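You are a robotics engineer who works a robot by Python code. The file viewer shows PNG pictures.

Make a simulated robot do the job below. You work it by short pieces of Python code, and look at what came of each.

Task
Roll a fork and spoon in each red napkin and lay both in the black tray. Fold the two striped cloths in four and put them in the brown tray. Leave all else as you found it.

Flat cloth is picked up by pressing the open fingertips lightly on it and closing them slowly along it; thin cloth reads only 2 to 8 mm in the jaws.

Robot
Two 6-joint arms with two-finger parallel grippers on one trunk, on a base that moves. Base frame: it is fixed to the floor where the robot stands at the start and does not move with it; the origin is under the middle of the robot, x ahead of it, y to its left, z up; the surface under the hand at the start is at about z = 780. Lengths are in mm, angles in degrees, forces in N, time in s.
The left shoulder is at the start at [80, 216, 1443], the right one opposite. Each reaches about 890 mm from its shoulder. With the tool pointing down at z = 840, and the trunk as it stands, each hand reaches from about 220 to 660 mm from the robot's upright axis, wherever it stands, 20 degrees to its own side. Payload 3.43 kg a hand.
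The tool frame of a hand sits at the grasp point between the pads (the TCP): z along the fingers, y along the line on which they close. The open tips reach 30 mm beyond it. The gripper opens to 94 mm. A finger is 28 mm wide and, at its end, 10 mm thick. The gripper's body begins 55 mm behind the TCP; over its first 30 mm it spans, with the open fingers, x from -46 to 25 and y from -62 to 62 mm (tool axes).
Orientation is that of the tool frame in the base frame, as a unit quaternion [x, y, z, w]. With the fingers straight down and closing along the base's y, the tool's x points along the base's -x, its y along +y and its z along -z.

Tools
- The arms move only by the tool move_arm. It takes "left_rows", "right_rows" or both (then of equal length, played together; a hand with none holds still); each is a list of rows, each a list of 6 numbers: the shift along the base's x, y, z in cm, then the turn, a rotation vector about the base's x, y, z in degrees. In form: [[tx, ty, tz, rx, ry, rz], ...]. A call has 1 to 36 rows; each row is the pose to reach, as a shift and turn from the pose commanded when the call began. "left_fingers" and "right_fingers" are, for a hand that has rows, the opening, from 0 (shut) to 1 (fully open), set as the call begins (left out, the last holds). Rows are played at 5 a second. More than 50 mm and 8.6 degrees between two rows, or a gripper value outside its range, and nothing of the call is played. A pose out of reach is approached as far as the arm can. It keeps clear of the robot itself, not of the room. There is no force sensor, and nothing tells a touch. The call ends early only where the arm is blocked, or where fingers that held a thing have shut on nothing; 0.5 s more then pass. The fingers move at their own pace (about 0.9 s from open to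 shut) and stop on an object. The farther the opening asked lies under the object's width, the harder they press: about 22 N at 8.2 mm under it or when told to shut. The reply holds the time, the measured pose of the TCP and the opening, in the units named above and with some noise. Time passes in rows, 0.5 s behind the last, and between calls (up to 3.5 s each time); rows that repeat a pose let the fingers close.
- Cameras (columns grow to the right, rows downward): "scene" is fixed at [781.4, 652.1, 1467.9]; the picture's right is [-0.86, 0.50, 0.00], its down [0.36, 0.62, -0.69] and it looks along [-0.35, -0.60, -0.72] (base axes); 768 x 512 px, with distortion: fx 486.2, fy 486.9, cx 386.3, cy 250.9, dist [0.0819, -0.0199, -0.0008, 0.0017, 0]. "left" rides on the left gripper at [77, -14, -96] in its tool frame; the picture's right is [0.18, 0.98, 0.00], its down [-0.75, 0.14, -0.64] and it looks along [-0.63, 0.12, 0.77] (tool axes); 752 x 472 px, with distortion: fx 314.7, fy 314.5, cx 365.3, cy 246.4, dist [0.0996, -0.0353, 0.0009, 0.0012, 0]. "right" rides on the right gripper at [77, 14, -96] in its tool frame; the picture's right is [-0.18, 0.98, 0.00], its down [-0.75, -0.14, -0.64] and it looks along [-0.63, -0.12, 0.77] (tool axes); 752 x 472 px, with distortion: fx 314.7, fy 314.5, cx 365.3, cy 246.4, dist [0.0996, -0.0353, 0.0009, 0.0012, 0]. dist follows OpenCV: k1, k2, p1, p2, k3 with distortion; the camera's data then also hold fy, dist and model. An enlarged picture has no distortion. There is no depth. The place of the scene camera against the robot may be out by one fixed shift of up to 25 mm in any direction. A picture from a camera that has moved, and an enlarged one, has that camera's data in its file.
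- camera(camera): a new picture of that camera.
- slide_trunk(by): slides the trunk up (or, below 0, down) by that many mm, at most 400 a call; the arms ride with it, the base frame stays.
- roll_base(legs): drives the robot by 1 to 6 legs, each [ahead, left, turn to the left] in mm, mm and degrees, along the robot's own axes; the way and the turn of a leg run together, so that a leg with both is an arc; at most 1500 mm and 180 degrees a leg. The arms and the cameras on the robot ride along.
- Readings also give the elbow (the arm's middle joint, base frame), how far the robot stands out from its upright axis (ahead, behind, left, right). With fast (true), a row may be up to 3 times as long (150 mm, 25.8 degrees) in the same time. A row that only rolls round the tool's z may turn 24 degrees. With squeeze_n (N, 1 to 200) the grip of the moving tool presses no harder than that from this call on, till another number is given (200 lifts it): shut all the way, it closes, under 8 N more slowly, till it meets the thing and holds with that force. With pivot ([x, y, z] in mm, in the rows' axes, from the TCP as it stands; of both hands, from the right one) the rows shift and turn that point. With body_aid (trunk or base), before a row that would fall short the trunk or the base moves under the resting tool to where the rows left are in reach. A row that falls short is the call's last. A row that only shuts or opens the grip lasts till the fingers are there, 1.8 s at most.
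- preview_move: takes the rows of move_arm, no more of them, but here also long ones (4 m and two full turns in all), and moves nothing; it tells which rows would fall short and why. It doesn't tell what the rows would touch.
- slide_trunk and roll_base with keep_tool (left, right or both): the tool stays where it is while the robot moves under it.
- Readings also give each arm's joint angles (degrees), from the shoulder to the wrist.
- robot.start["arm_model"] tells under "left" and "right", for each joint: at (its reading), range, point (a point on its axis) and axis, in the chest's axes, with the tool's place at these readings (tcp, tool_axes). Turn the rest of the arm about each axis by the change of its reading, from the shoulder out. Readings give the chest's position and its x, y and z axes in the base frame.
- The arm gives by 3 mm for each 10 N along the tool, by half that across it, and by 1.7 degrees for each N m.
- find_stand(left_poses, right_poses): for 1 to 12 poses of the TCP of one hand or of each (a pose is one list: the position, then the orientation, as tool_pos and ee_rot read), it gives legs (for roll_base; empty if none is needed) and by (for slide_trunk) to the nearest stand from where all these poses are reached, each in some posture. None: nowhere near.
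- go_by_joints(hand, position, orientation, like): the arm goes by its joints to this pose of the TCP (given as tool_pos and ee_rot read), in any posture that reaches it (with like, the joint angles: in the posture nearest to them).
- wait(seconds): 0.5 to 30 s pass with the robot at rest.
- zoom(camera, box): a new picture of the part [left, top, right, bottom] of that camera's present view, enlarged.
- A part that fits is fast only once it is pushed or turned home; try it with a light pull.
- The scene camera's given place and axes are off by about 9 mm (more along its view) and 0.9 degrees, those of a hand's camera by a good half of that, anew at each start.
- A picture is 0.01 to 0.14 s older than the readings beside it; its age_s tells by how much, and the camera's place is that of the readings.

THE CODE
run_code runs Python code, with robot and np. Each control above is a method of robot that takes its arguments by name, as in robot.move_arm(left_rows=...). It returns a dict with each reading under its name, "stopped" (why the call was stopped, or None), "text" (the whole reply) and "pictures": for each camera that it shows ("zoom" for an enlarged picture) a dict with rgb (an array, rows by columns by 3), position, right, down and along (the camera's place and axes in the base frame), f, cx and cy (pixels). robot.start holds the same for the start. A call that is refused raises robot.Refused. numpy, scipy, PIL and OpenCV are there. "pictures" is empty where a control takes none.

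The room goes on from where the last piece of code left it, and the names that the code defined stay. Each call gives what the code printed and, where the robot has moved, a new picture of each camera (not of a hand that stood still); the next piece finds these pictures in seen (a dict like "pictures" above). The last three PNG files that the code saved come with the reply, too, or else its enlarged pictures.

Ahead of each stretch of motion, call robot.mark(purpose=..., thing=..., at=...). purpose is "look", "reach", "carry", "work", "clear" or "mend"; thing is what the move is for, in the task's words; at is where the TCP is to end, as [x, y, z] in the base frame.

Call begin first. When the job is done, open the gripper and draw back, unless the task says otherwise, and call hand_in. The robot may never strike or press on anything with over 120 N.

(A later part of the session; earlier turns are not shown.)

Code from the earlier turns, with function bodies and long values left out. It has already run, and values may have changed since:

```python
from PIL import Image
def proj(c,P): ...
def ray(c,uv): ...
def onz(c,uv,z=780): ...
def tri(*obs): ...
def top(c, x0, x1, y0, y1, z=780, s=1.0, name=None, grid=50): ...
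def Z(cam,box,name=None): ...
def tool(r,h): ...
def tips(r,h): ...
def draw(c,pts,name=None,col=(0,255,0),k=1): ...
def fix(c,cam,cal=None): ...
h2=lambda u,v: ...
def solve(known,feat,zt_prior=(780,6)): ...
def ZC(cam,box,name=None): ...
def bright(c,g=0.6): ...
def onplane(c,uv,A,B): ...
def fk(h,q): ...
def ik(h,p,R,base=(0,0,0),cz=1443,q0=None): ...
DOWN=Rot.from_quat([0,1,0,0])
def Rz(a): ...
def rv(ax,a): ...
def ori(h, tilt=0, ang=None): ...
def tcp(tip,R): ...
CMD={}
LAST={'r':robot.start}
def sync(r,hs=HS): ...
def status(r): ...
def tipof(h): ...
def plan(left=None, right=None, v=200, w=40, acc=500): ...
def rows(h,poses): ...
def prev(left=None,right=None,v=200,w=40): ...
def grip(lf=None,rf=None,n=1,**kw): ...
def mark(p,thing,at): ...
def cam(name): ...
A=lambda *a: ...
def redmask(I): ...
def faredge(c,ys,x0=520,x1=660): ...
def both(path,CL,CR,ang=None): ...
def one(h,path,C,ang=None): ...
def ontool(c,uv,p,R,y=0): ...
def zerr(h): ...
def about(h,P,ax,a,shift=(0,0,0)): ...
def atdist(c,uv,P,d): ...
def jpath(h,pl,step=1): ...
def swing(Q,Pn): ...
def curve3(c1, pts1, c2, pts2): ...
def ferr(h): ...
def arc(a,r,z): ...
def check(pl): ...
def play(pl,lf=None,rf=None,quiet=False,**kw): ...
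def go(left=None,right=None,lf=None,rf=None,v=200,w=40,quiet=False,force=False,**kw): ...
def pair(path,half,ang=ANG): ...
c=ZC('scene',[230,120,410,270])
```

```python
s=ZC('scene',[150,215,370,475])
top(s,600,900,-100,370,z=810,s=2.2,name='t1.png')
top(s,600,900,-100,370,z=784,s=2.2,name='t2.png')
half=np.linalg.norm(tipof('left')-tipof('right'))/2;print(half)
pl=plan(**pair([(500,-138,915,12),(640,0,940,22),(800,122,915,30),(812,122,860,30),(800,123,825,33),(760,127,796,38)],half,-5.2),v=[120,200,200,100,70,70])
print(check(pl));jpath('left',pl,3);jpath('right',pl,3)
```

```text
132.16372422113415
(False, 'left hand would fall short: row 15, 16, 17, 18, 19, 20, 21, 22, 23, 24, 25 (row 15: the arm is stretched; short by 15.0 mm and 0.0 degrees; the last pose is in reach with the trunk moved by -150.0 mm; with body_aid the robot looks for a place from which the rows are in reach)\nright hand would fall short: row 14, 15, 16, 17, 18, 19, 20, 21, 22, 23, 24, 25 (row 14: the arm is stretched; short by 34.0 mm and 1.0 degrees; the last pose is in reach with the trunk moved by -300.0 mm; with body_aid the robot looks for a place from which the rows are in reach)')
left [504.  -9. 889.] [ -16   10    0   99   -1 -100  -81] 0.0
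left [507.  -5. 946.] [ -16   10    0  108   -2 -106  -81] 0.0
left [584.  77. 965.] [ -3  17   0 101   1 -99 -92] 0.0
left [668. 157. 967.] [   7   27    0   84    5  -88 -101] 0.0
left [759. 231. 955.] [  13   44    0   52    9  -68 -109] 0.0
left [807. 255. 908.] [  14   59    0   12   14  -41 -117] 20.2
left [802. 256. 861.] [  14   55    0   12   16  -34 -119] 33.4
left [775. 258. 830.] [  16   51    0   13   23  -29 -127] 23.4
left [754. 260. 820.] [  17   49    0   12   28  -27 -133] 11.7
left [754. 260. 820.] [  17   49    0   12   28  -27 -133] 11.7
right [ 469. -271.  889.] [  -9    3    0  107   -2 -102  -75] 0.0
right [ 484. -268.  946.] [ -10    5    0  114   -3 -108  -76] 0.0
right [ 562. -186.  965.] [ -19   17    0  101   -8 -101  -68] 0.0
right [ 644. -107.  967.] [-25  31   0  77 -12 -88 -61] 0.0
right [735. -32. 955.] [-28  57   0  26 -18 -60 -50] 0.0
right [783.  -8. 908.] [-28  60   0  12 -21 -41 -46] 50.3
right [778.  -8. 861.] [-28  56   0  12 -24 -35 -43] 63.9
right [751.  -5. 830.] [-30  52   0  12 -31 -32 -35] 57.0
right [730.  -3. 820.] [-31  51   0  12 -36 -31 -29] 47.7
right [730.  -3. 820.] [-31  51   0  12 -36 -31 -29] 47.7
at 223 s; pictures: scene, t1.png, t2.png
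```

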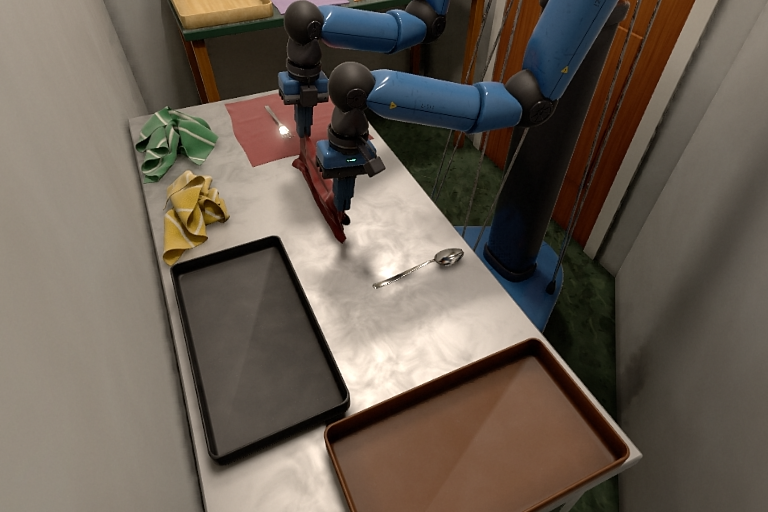

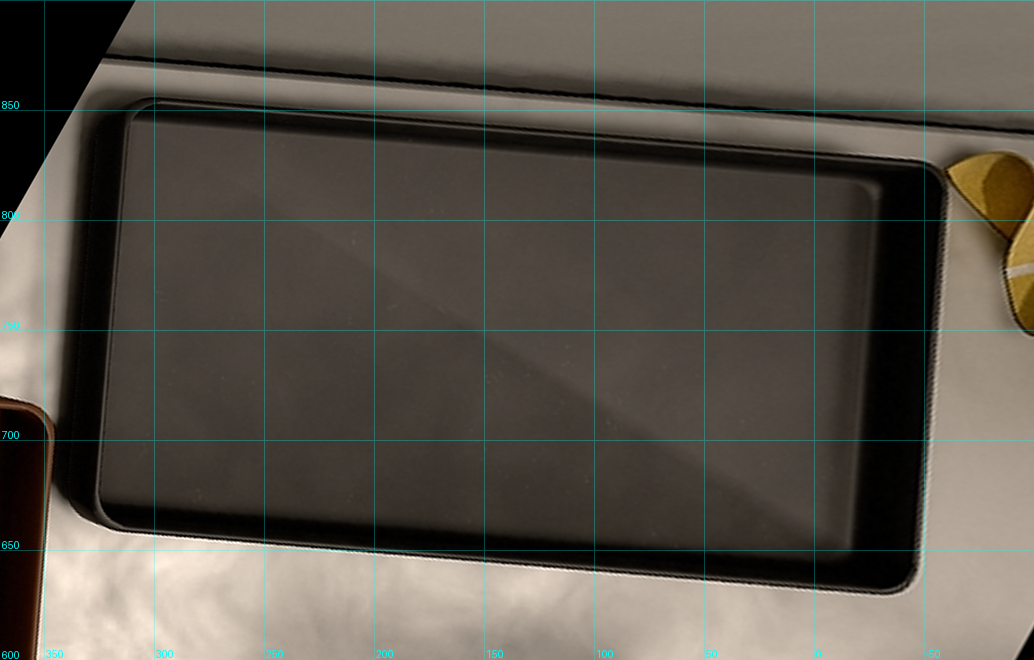

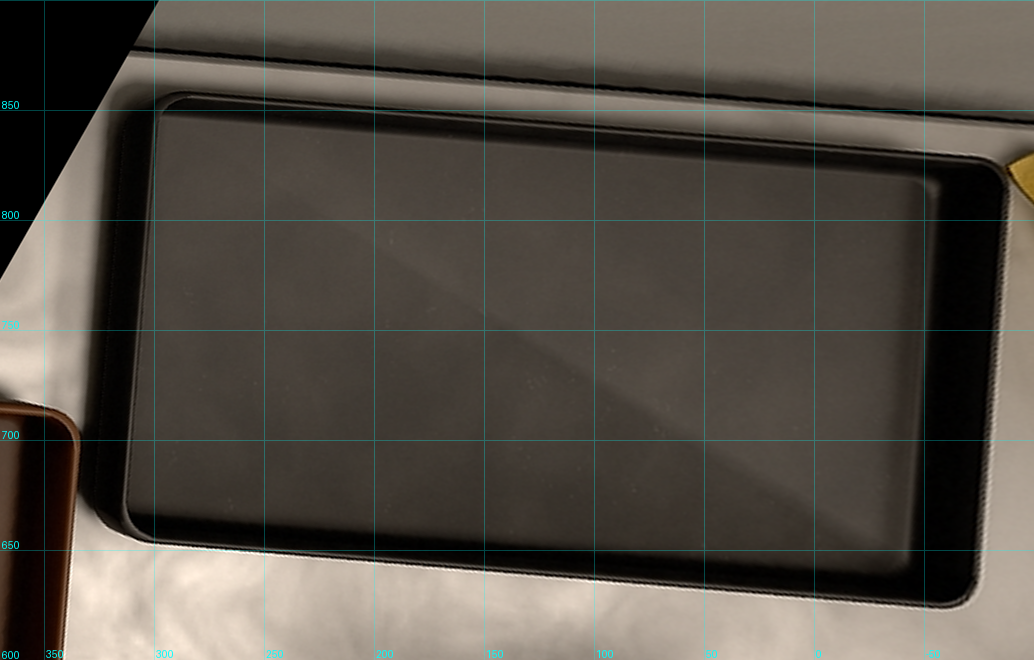

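```python
path=[(800,128,915,25),(810,128,860,28),(800,129,825,30),(755,133,797,36)]
def tryb(base,cz,W):
    out=[]
    for h in W:
        q=np.array(LAST['r'][h+'_joint angles'],float)
        for t,R in W[h]:
            q,e=ik(h,tcp(t,R),R,base,cz,q);out.append((h[0],np.round(q).astype(int).tolist(),round(e,1)))
    return out
for base,cz in [((4,100,0),1379),((50,100,0),1379),((70,100,-5),1379),((70,60,0),1379),((50,60,0),1330)]:
    print(base,cz)
    for o in tryb(base,cz,pair(path,half,-4.6)):print('  ',o)
r=LAST['r'];print({k:v for k,v in r.items() if 'stand' in k or 'out' in k})
```

```text
(4, 100, 0) 1379
   ('l', [-4, 55, 0, 28, 0, -58, -90], 0.0)
   ('l', [-4, 57, 0, 12, 0, -40, -90], 15.4)
   ('l', [-4, 54, 0, 12, 0, -34, -91], 18.7)
   ('l', [-4, 54, 0, 2, 1, -20, -91], 8.8)
   ('r', [-11, 50, 0, 38, -7, -64, -72], 0.0)
   ('r', [-11, 57, 0, 13, -11, -42, -68], 6.7)
   ('r', [-12, 54, 0, 12, -13, -36, -65], 10.6)
   ('r', [-14, 53, 0, 2, -28, -25, -48], 14.0)
(50, 100, 0) 1379
   ('l', [-5, 41, 0, 56, 0, -72, -90], 0.0)
   ('l', [-5, 42, 0, 42, 0, -56, -90], 0.0)
   ('l', [-5, 40, 0, 39, 0, -49, -90], 0.0)
   ('l', [-5, 26, 0, 56, 0, -46, -90], 0.0)
   ('r', [-12, 38, 0, 60, -7, -75, -73], 0.0)
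   ('r', [-12, 39, 0, 48, -9, -60, -71], 0.0)
   ('r', [-13, 37, 0, 45, -11, -53, -68], 0.0)
   ('r', [-15, 24, 0, 58, -15, -49, -64], 0.0)
(70, 100, -5) 1379
   ('l', [1, 33, 0, 70, 0, -78, -90], 0.0)
   ('l', [1, 32, 0, 60, 0, -64, -91], 0.0)
   ('l', [1, 30, 0, 57, 0, -57, -91], 0.0)
   ('l', [1, 18, 0, 68, 0, -50, -91], 0.0)
   ('r', [-18, 38, 0, 60, -7, -75, -72], 0.0)
   ('r', [-18, 39, 0, 48, -9, -60, -70], 0.0)
   ('r', [-18, 37, 0, 44, -11, -53, -68], 0.0)
   ('r', [-21, 25, 0, 58, -16, -49, -63], 0.0)
(70, 60, 0) 1379
   ('l', [-1, 36, 0, 64, 2, -75, -94], 0.0)
   ('l', [-1, 36, 0, 53, 2, -61, -94], 0.0)
   ('l', [-1, 34, 0, 50, 2, -54, -95], 0.0)
   ('l', [0, 21, 0, 63, 4, -49, -96], 0.0)
   ('r', [-16, 36, 0, 64, -9, -77, -69], 0.0)
   ('r', [-17, 37, 0, 52, -11, -63, -66], 0.0)
   ('r', [-17, 35, 0, 49, -13, -56, -63], 0.0)
   ('r', [-20, 23, 0, 60, -18, -52, -58], 0.0)
(50, 60, 0) 1330
   ('l', [-1, 41, 0, 64, 2, -80, -94], 0.0)
   ('l', [-1, 40, 0, 55, 2, -67, -94], 0.0)
   ('l', [-1, 37, 0, 54, 2, -61, -95], 0.0)
   ('l', [0, 24, 0, 68, 3, -56, -96], 0.0)
   ('r', [-16, 41, 0, 64, -9, -81, -70], 0.0)
   ('r', [-16, 40, 0, 54, -10, -69, -68], 0.0)
   ('r', [-17, 37, 0, 53, -12, -63, -66], 0.0)
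   ('r', [-19, 25, 0, 66, -16, -59, -62], 0.0)
{"left joints allow a turn about the tool's z of": [90.0, -250.0], "right joints allow a turn about the tool's z of": [240.0, -90.0], 'stands out': [550.0, 330.0, 340.0, 350.0]}
at 223 s; pictures: none, as the robot has not moved
```

```python
mark('carry','red napkin with fork and spoon',tcp(A(800,260,915),ori('left',25,-4.6)))
go(**pair([(500,-135,925,14)],half,-6),v=110,quiet=True)
r=robot.roll_base(legs=[[58,177,0]]);sync(r);status(r)
c=ZC('scene',[200,130,440,330]);Image.fromarray(bright(c,0.7)['rgb']).save('z.png')
```

```text
t=226.3 stop=None base=[58.5, 68.2, -0.1] cz=1379
 left tip=[573.3 179.1 924.1] gap=3.0 err=[0. 0. 0.] 0.0deg q=[ -15   10    0  110   -2 -106  -82]
 right tip=[546.5 -83.4 924.1] gap=3.8 err=[0. 0. 0.] 0.0deg q=[ -10    5    0  116   -4 -108  -76]
at 226 s; pictures: scene, right, left, z.png
```

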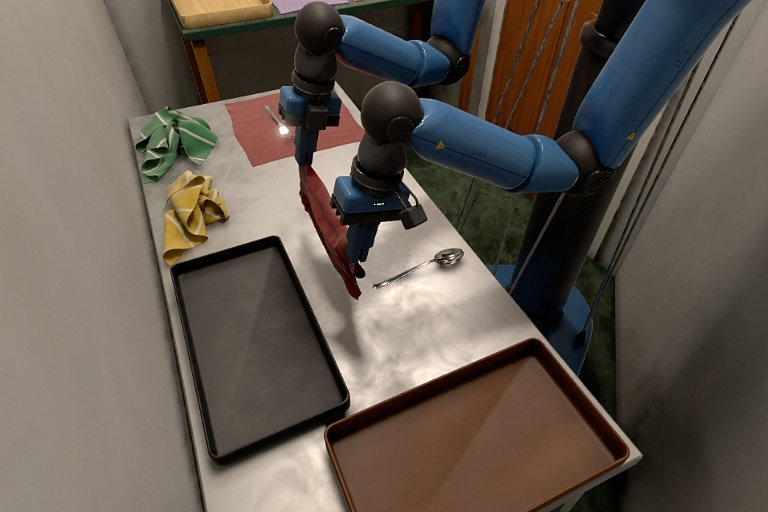

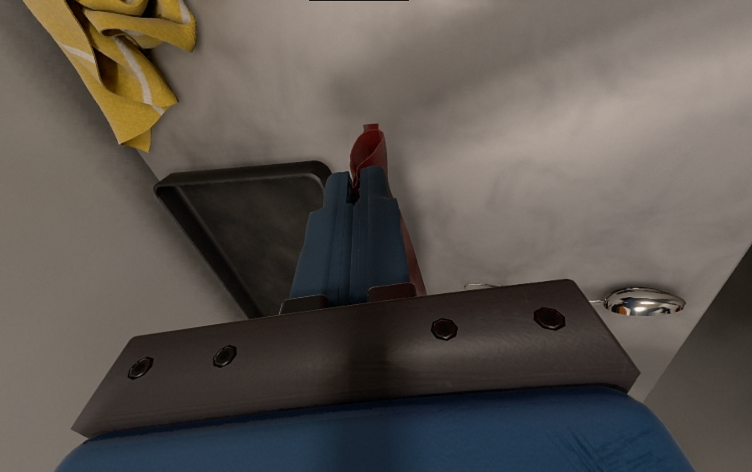

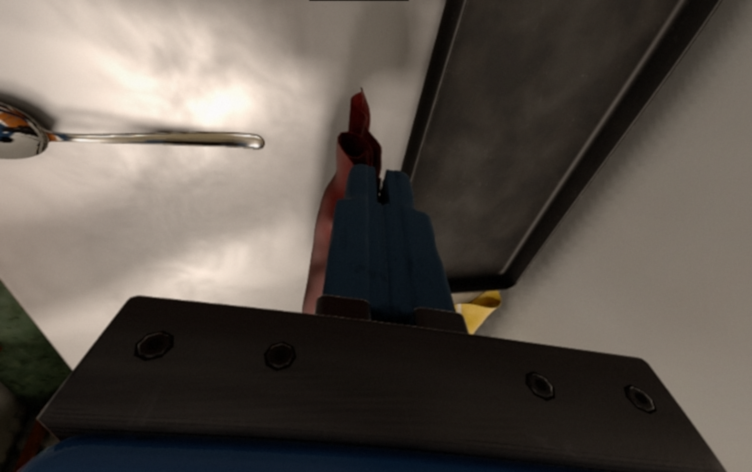

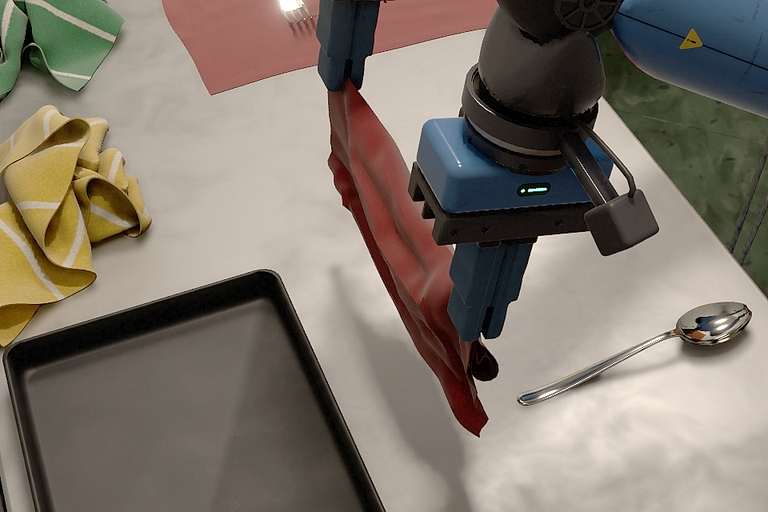

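```python
l=cam('left');r_=cam('right')
print('tail corner L',tri((c,(480,436)),(l,(361,89))))
print('loop bottom L',tri((c,(490,380)),(l,(346,132))))
r=robot.wait(seconds=0.5) if False else None
```

```text
tail corner L (array([582.2, 198.5, 846.4]), [np.float64(1.1), np.float64(1.1)])
loop bottom L (array([567.7, 187.5, 879.9]), [np.float64(0.5), np.float64(0.5)])
at 227 s; pictures: none, as the robot has not moved
```

```python
mark('carry','red napkin with fork and spoon',tcp(A(760,268,800),ori('left',36,-4.6)))
go(**pair([(690,100,925,20),(790,131,900,25),(795,132,866,26),(794,132,843,27),(783,133,828,30),(764,134.5,812,34),(748,136,801,36)],half,-4.6),v=[170,170,90,60,60,60,60])
c=ZC('scene',[150,215,370,400]);Image.fromarray(bright(c,0.7)['rgb']).save('z.png')
```

```text
t=230.9 stop=None base=[58.4, 67.9, -0.2] cz=1379
 left tip=[758.3 265.3 801.5] gap=3.0 err=[-0.2 -2.6  0.5] 0.4deg q=[ -1  22   0  63   2 -49 -94]
 right tip=[736.8   2.5 800.6] gap=3.8 err=[-0.6 -1.9 -0.4] 0.3deg q=[-19  23   0  62 -17 -52 -60]
at 231 s; pictures: scene, right, left, z.png
```

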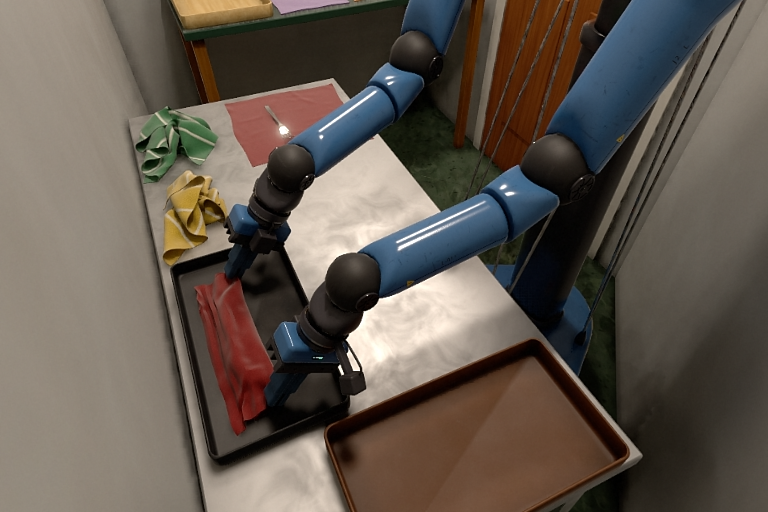

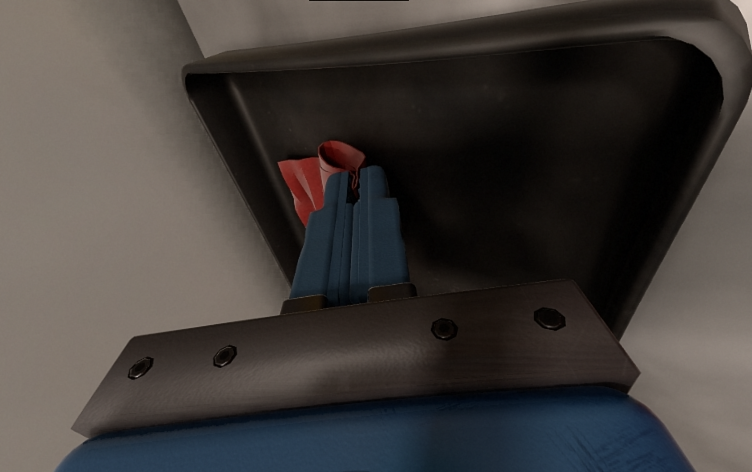

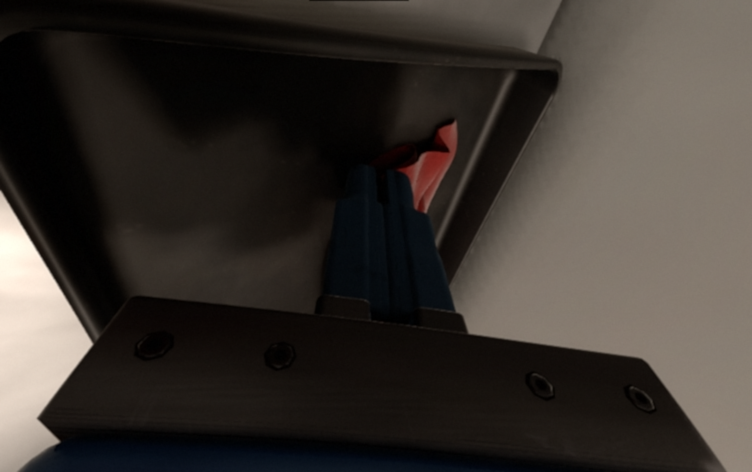

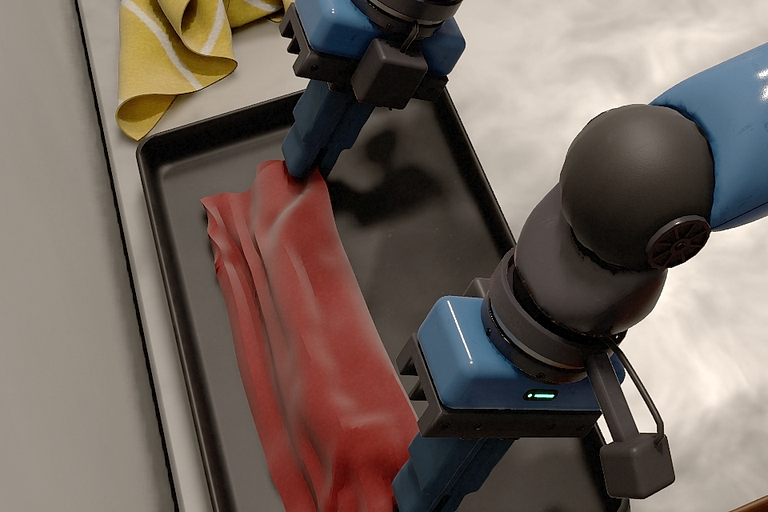

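```python
c=ZC('scene',[170,250,330,450]);Image.fromarray(bright(c,0.7)['rgb']).save('z.png')
top(bright(c,0.7),680,860,-50,320,z=790,s=3,name='t1.png')
c2=ZC('left',[330,100,490,220]);Image.fromarray(bright(c2,0.5)['rgb']).save('z1.png')
```

```text
at 231 s; pictures: z.png, t1.png, z1.png
```

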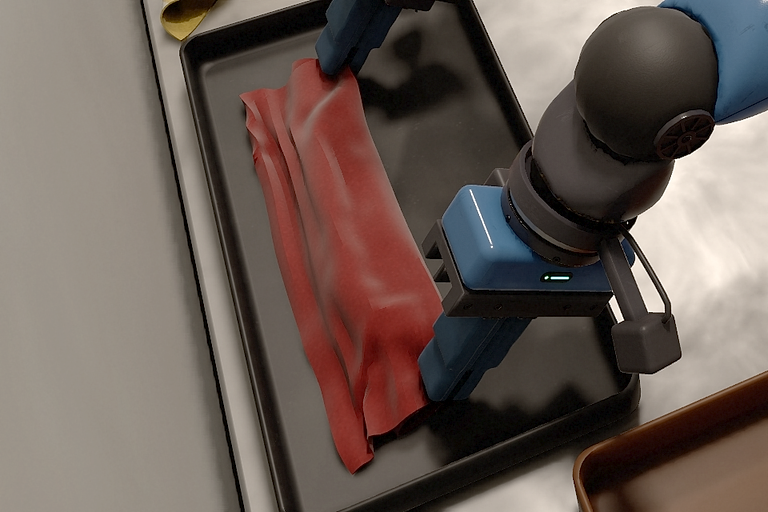

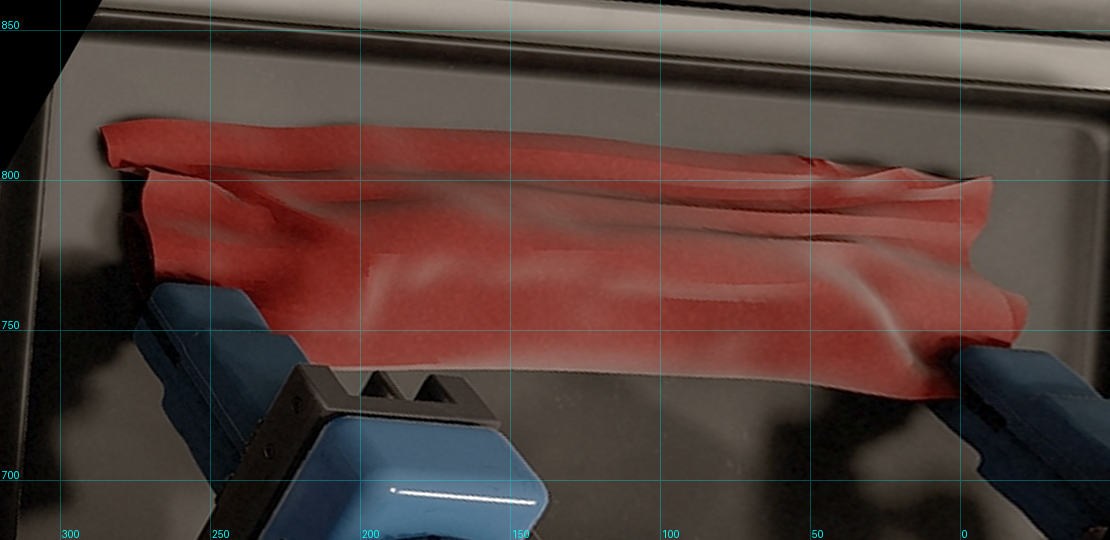

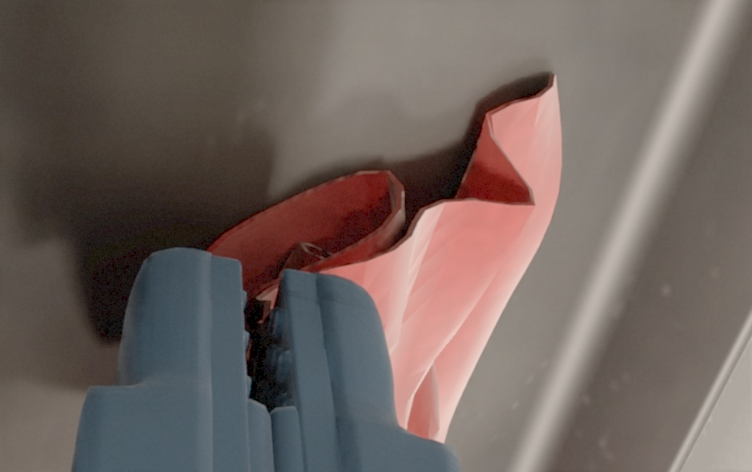

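```python
mark('work','red napkin: tuck the loose edge under the roll',tcp(A(815,262,845),ori('left',26,-4.6)))
go(**pair([(752,136,835,31),(750,136,876,26),(770,134,868,25),(790,132.5,856,25),(806,131,845,25)],half,-4.6),v=[80,80,60,60,60])
c=ZC('scene',[150,215,370,400]);Image.fromarray(bright(c,0.7)['rgb']).save('z.png')
c2=ZC('left',[290,70,490,220]);Image.fromarray(bright(c2,0.5)['rgb']).save('z1.png')
c3=ZC('right',[260,70,460,220]);Image.fromarray(bright(c3,0.6)['rgb']).save('z2.png')
```

```text
t=234.4 stop=None base=[58.4, 67.9, -0.2] cz=1379
 left tip=[815.5 260.7 845.3] gap=3.0 err=[-1.2 -2.2  0.3] 0.2deg q=[ -2  41   0  43   1 -59 -94]
 right tip=[794.5  -2.8 845.1] gap=3.6 err=[-1.  -2.2  0.1] 0.3deg q=[-15  40   0  44  -9 -61 -68]
at 234 s; pictures: scene, right, left, z.png, z1.png, z2.png
```

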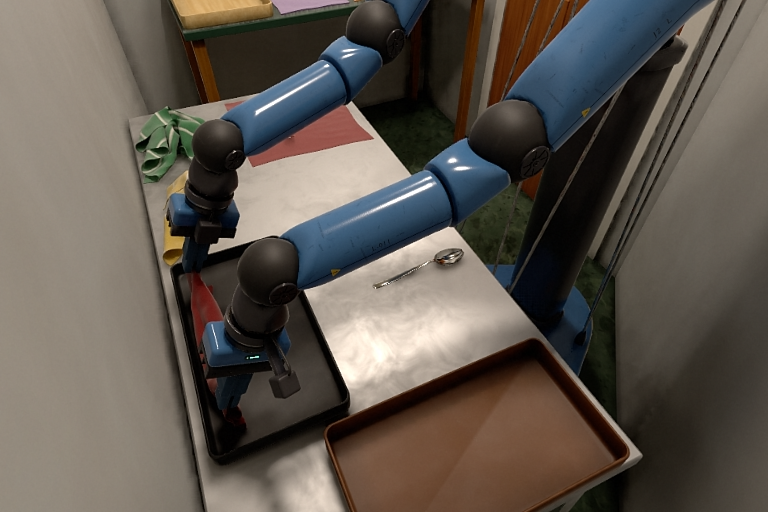

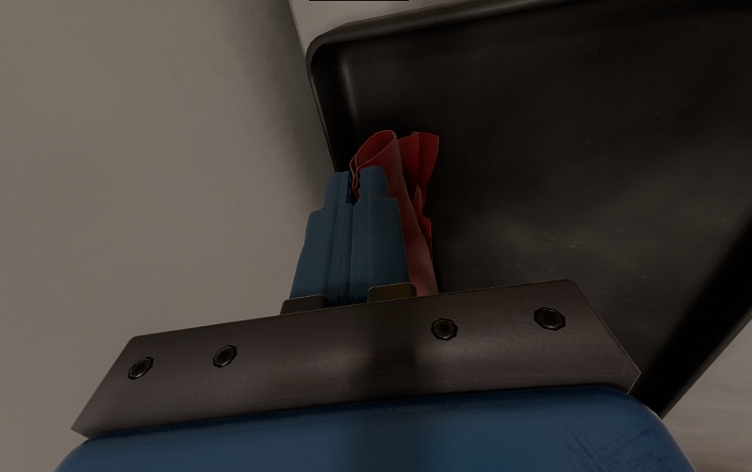

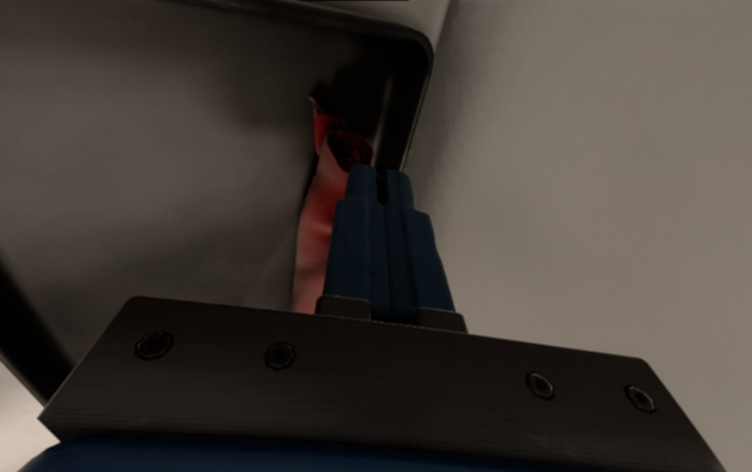

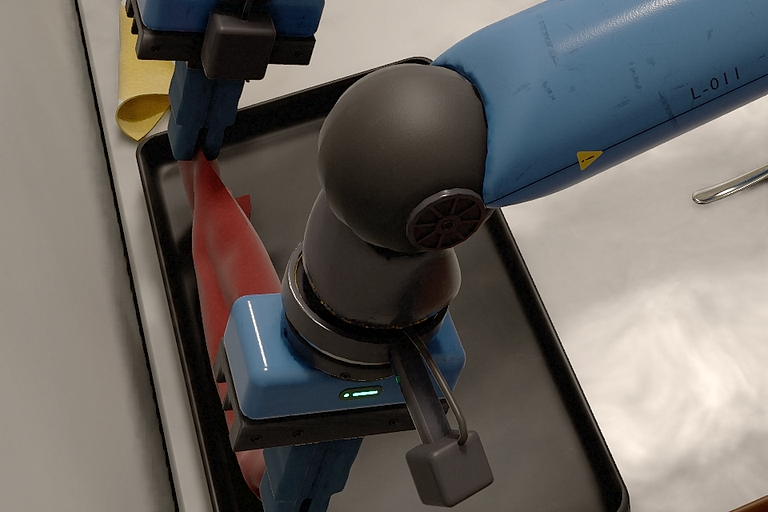

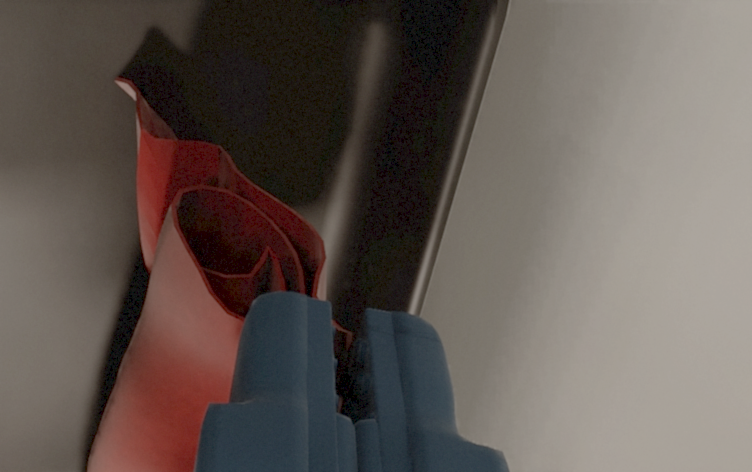

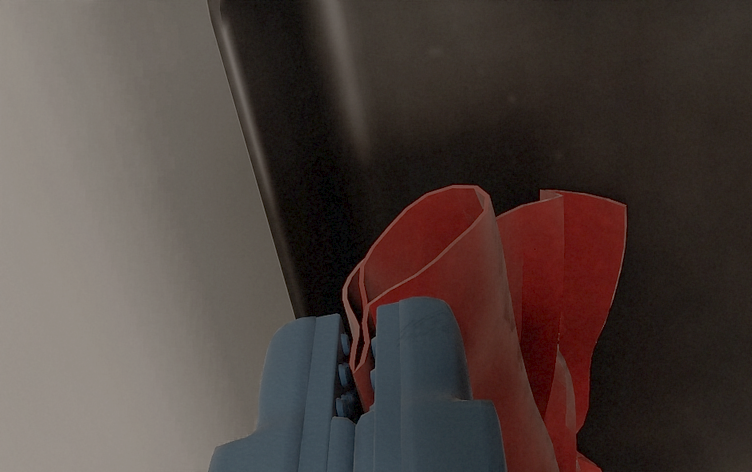

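```python
mark('carry','red napkin with fork and spoon',tcp(A(778,264,799),ori('left',34,-4.6)))
go(**pair([(809,131,833,26),(801,131.5,820,29),(786,133,808,32),(768,134,799,34)],half,-4.6),v=50)
c=ZC('scene',[170,250,330,450]);Image.fromarray(bright(c,0.7)['rgb']).save('z.png')
c2=ZC('left',[290,70,490,220]);Image.fromarray(bright(c2,0.5)['rgb']).save('z1.png')
c3=ZC('right',[260,70,460,220]);Image.fromarray(bright(c3,0.6)['rgb']).save('z2.png')
```

```text
t=236.7 stop=None base=[58.4, 67.9, -0.2] cz=1379
 left tip=[777.4 264.1 800.2] gap=3.0 err=[-1.2 -1.7  1.2] 0.2deg q=[ -1  27   0  56   2 -49 -94]
 right tip=[756.7   0.8 799.6] gap=3.8 err=[-0.6 -1.5  0.6] 0.3deg q=[-18  28   0  54 -16 -51 -61]
at 237 s; pictures: scene, right, left, z.png, z1.png, z2.png
```

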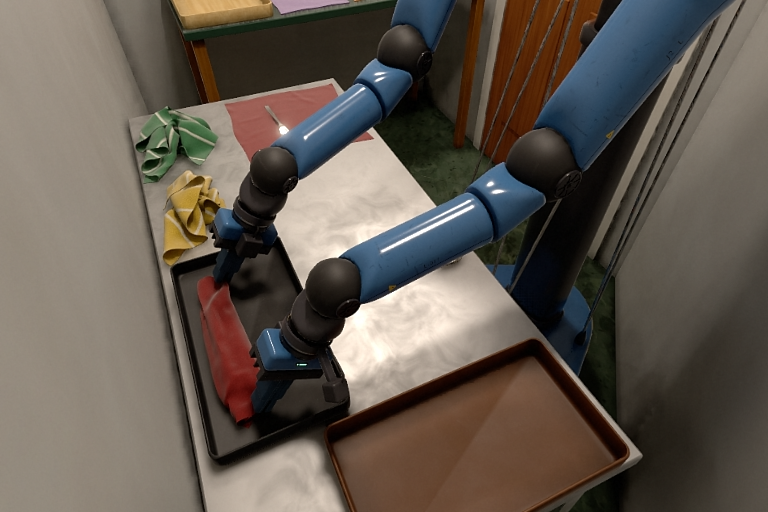

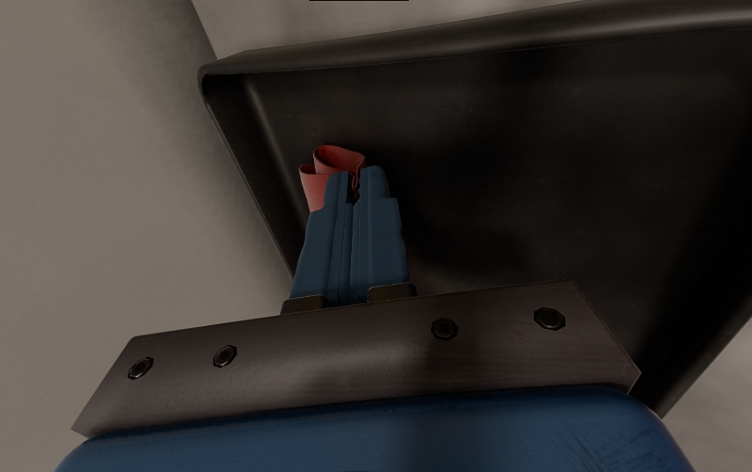

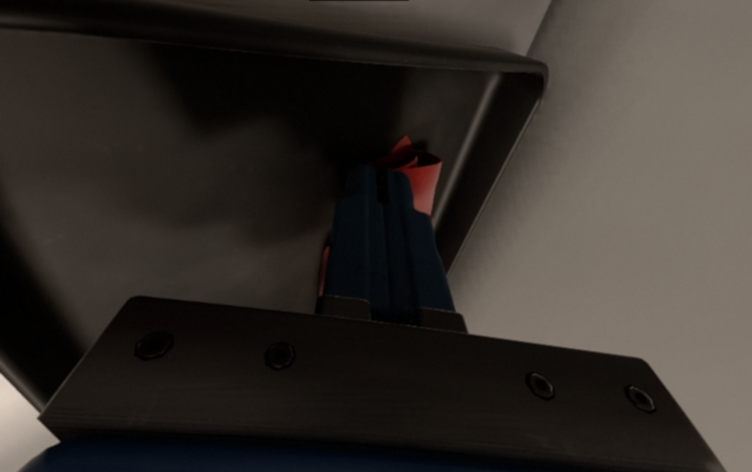

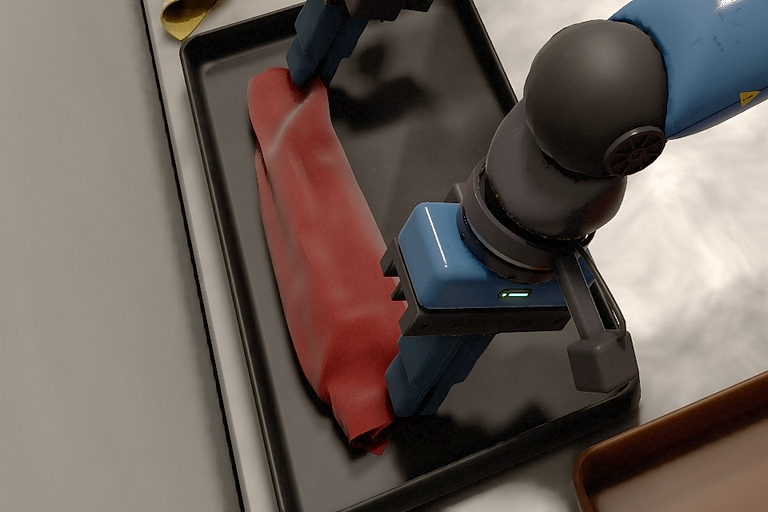

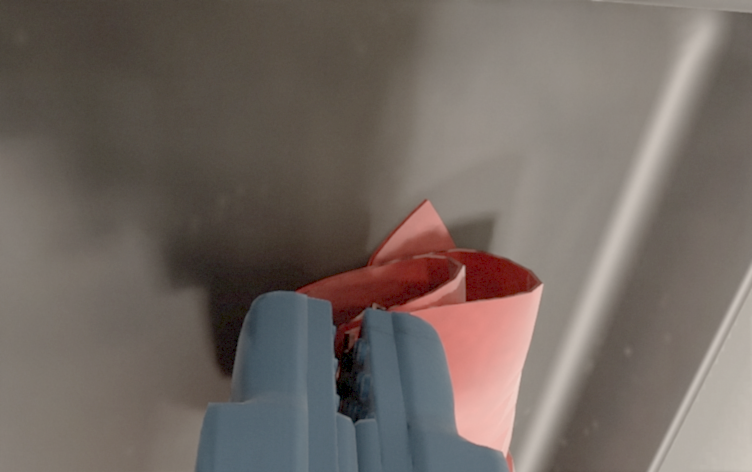

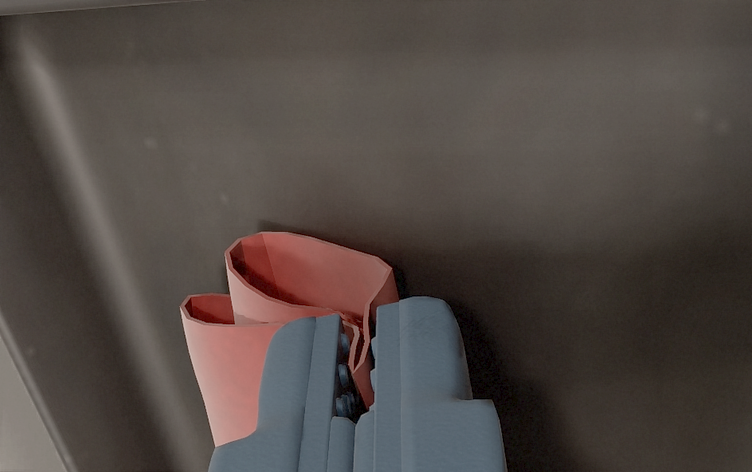

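```python
Rs=Rz(-4.9)*DOWN
zl=CMD['left'][1].apply([0,0,1])
L=[(tipof('left')-35*zl,None),(A(690,250,880),ori('left',25,-4.6)),(A(520,170,900),Rz(-35)*DOWN),(A(425,147,850),Rs)]
R_=[(tipof('right')-35*zl,None),(A(680,-5,880),ori('right',25,-4.6)),(A(600,-90,900),ori('right',15,-5)),(A(560,-130,900),ori('right',12,-5))]
pl=plan(L,R_,v=[80,200,200,200],w=55);print(check(pl));jpath('left',pl,4)
print(ik('left',tcp(A(419.6,146.6,786),Rs),Rs,(58,68,0),1379,LAST['r']['left_joint angles']))
```

```text
(False, 'left hand would fall short: row 12, 13 (row 12: joint 5 at its end (1 is at the shoulder); short by 8.0 mm and 3.0 degrees; another posture of the arm reaches the last pose; with body_aid the robot looks for a place from which the rows are in reach)')
left [761. 268. 827.] [ -1  27   0  56   3 -49 -95] 0.0
left [702. 259. 893.] [ -2  18   0  84   1 -72 -92] 0.0
left [588. 203. 926.] [ -13   12    0  102   -5 -102  -52] 0.0
left [481. 159. 918.] [ -20    4    0  111    0 -115   -2] 1.4
left [425. 147. 880.] [ -26   -5    0  114    0 -109   21] 0.0
(array([-2.59454318e+01, -6.81410302e+00,  0.00000000e+00,  1.04533070e+02,
        2.67107017e-03, -9.77381453e+01,  2.10483904e+01]), 9.014121110754271e-11)
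at 237 s; pictures: scene
```

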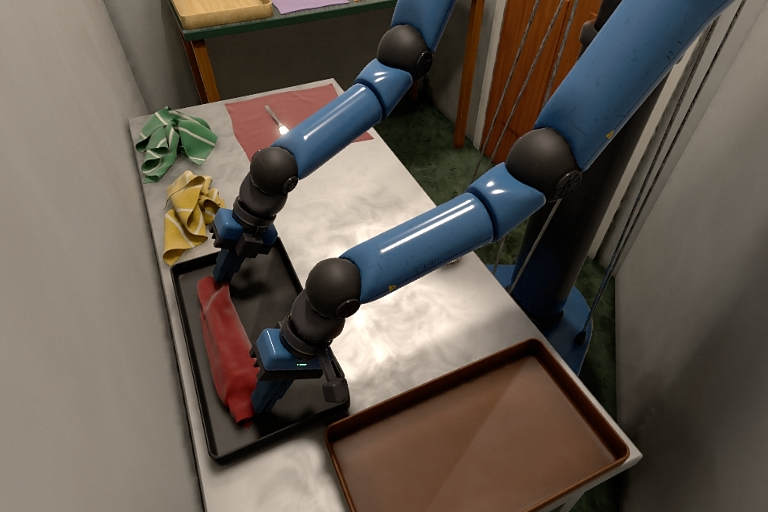

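```python
L=[(tipof('left')-35*zl,None),(A(690,250,865),ori('left',22,-4.6)),(A(530,175,858),rv([0,1,0],-8)*Rz(-40)*DOWN),(A(422,147,830),Rs)]
pl=plan(L,R_,v=[80,200,200,200],w=55);ok,t=check(pl);print(ok,t)
assert ok
mark('clear','red napkin',tcp(tipof('left')-35*zl,CMD['left'][1]))
grip(lf=18,rf=18,quiet=True)
mark('reach','spoon',tcp(A(419.6,146.6,786),Rs))
play(pl,lf=26,rf=22)
c=ZC('scene',[170,250,330,450]);Image.fromarray(bright(c,0.7)['rgb']).save('z.png')
l=cam('left');Image.fromarray(l['rgb']).resize((1504,944),Image.LANCZOS).save('l.png')
```

```text
True every row is in reach
Traceback (most recent call last):
  File "code108", line 7, in <module>
    play(pl,lf=26,rf=22)
    ~~~~^^^^^^^^^^^^^^^^
  File "code65", line 15, in play
    r=robot.move_arm(**args)
Refused: row 7 steps farther than a row can; nothing moved
at 238 s; pictures: scene, right, left
```

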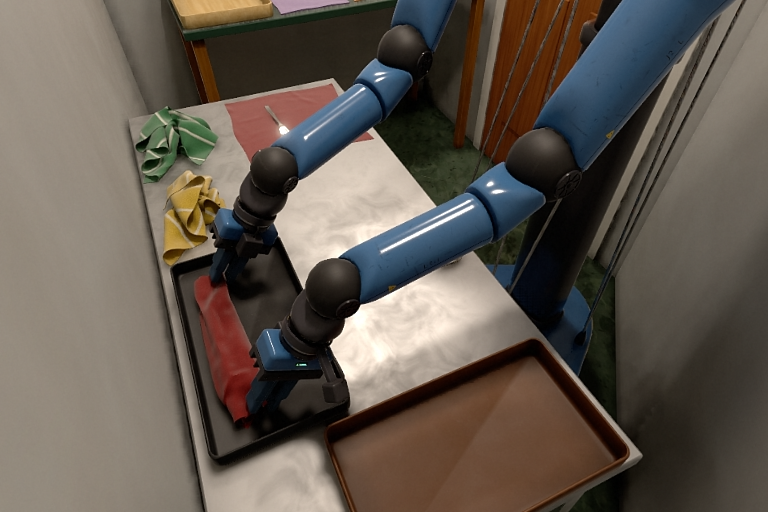

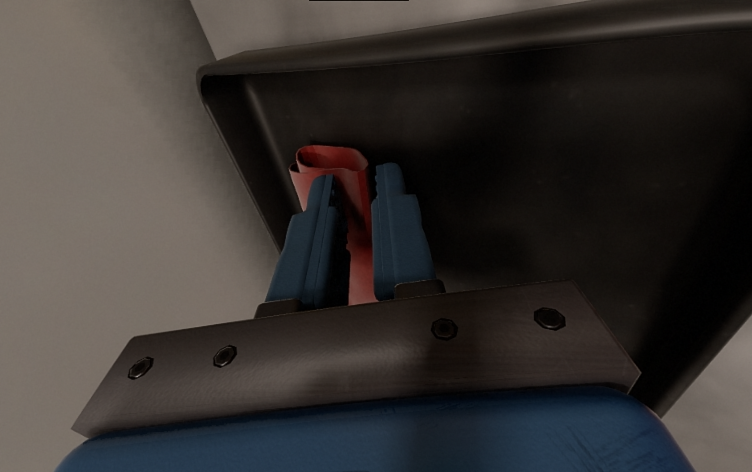

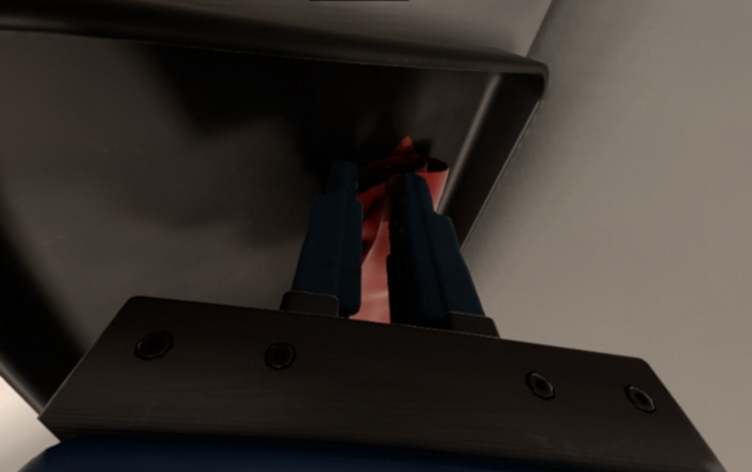

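```python
go(L,R_,v=[80,200,200,200],w=40,lf=26,rf=22)
c=ZC('scene',[170,250,330,450]);Image.fromarray(bright(c,0.7)['rgb']).save('z.png')
l=cam('left');Image.fromarray(l['rgb']).resize((1504,944),Image.LANCZOS).save('l.png')
```

```text
t=241.9 stop=None base=[58.4, 67.9, -0.2] cz=1379
 left tip=[420.4 145.4 831.4] gap=25.9 err=[-1.6 -1.5  1.4] 0.2deg q=[ -26   -6    0  112    0 -106   21]
 right tip=[ 559.1 -131.5  900.8] gap=21.8 err=[-1.  -1.6  0.8] 0.3deg q=[  -3    5    0  111   -2 -104  -83]
at 242 s; pictures: scene, right, left, z.png, l.png
```

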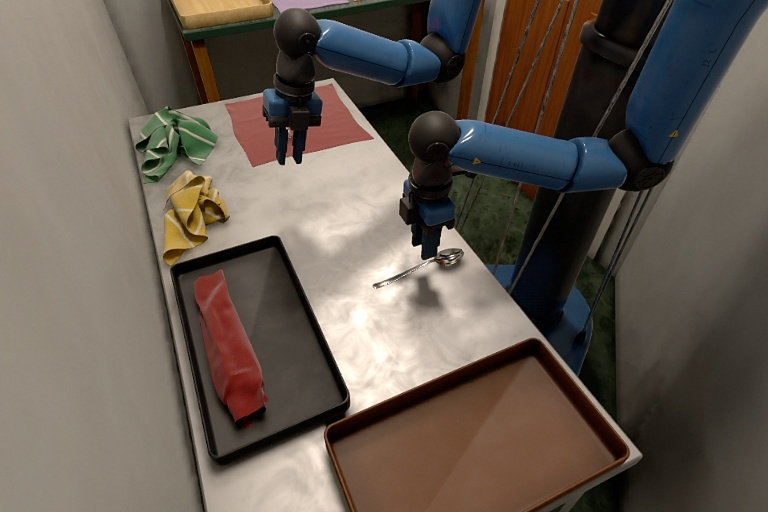

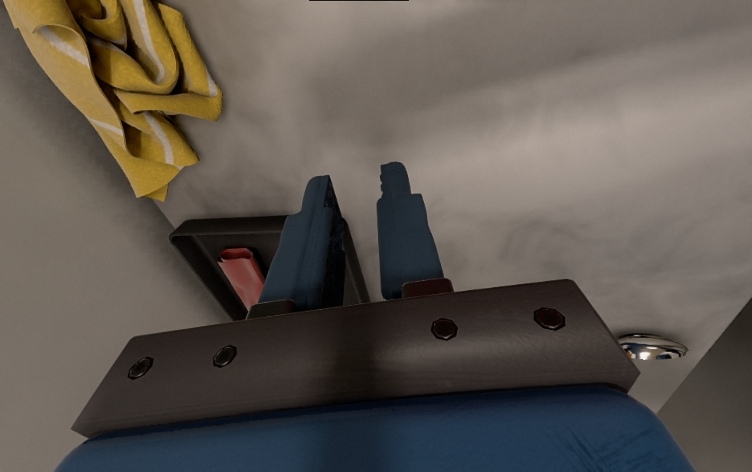

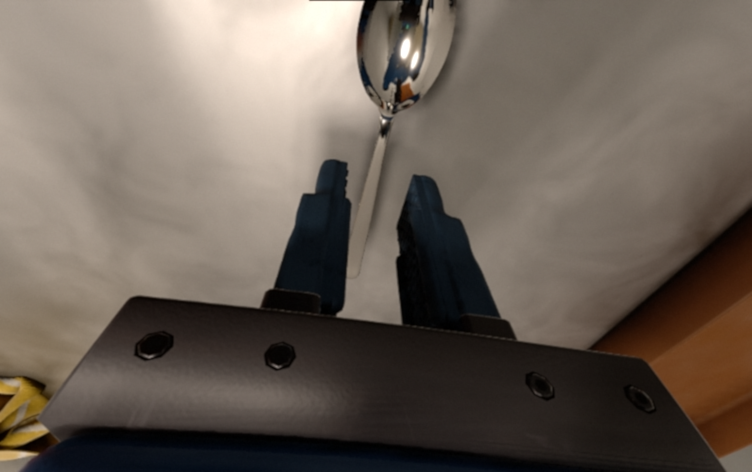

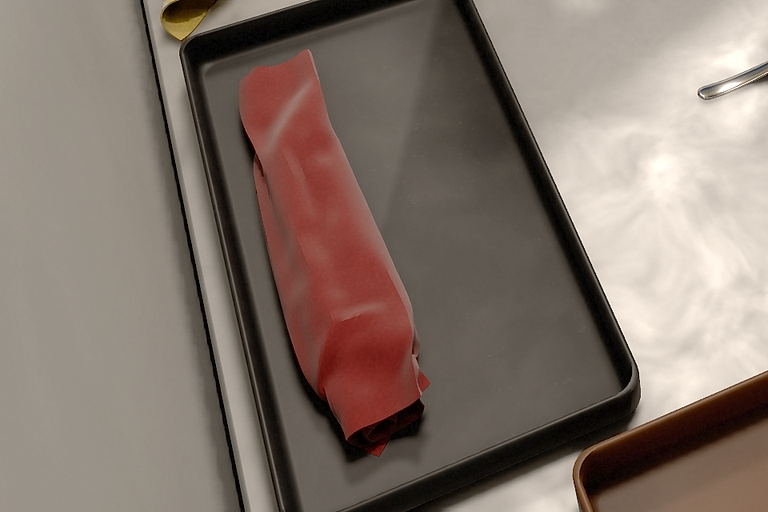

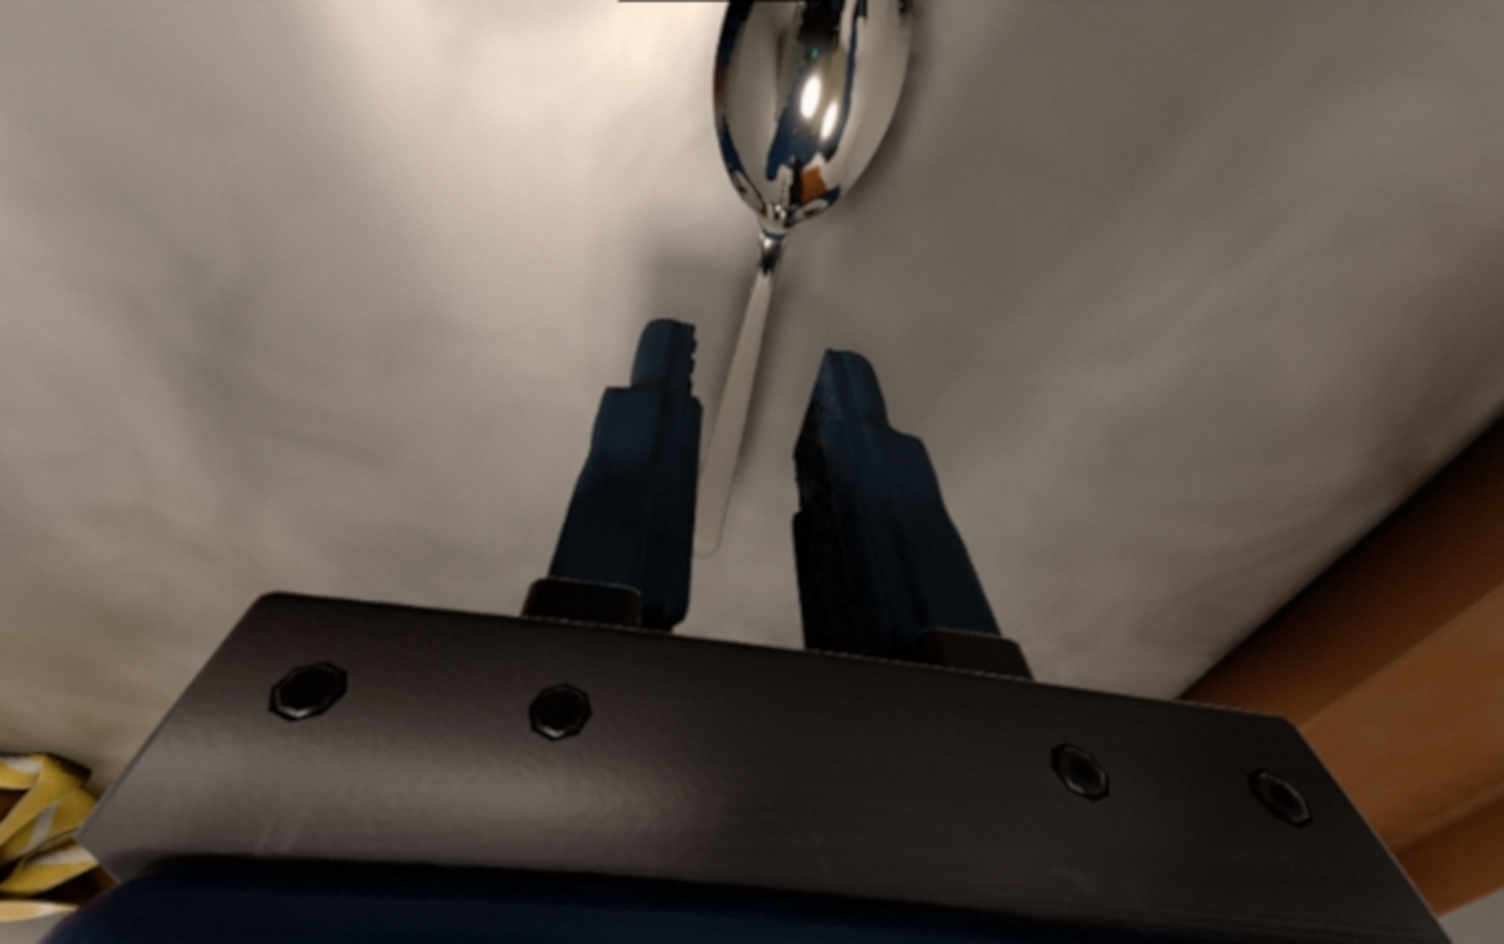

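```python
sync(LAST['r'])
s=ZC('scene',[360,235,480,305])
Image.fromarray(s['rgb']).save('z.png')
print(onz(l,[(386,116)],795),onz(l,[(353,276)],783),onz(l,[(381,140),(374,170),(364,215)],793))
```

```text
[[397.8 149.4 795. ]] [[519.5 142.  783. ]] [[410.1 148.7 793. ]
 [426.6 147.1 793. ]
 [456.4 144.5 793. ]]
at 242 s; pictures: z.png
```

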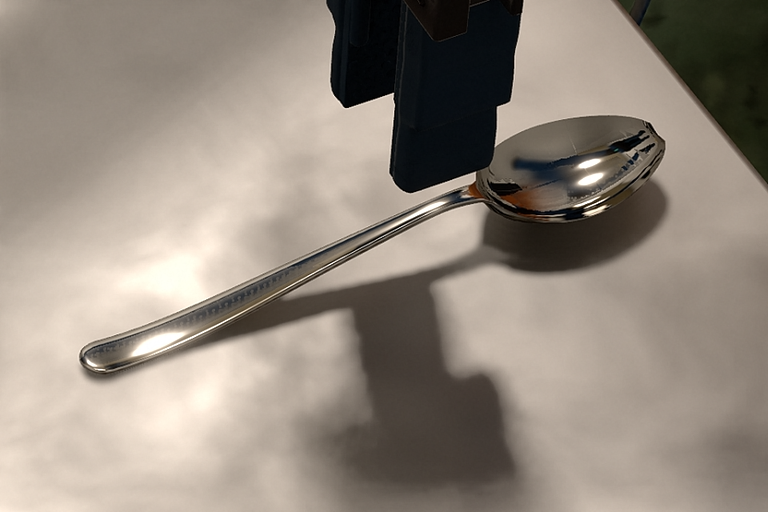

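```python
Rs=Rz(-4.0)*DOWN
mark('reach','spoon',tcp(A(420,147.7,788),Rs))
go(left=[(A(420,147.7,788),Rs)],v=70,quiet=True)
print(zerr('left'))
assert zerr('left')<0.8
grip(lf=0,squeeze_n=200)
l=ZC('left',[260,20,500,260]);Image.fromarray(bright(l,0.7)['rgb']).save('l.png')
```

```text
-0.7000000000000455
t=244.2 stop=None base=[58.4, 67.9, -0.2] cz=1379
 left tip=[420.5 147.9 788.1] gap=6.0 err=[0.6 0.3 0.1] 0.3deg q=[-26  -7   0 105   0 -98  22]
 right tip=[ 559.2 -131.6  900.7] gap=21.8 err=[ 0.1 -0.1 -0.1] 0.0deg q=[  -3    5    0  111   -2 -104  -83]
at 244 s; pictures: scene, left, l.png
```

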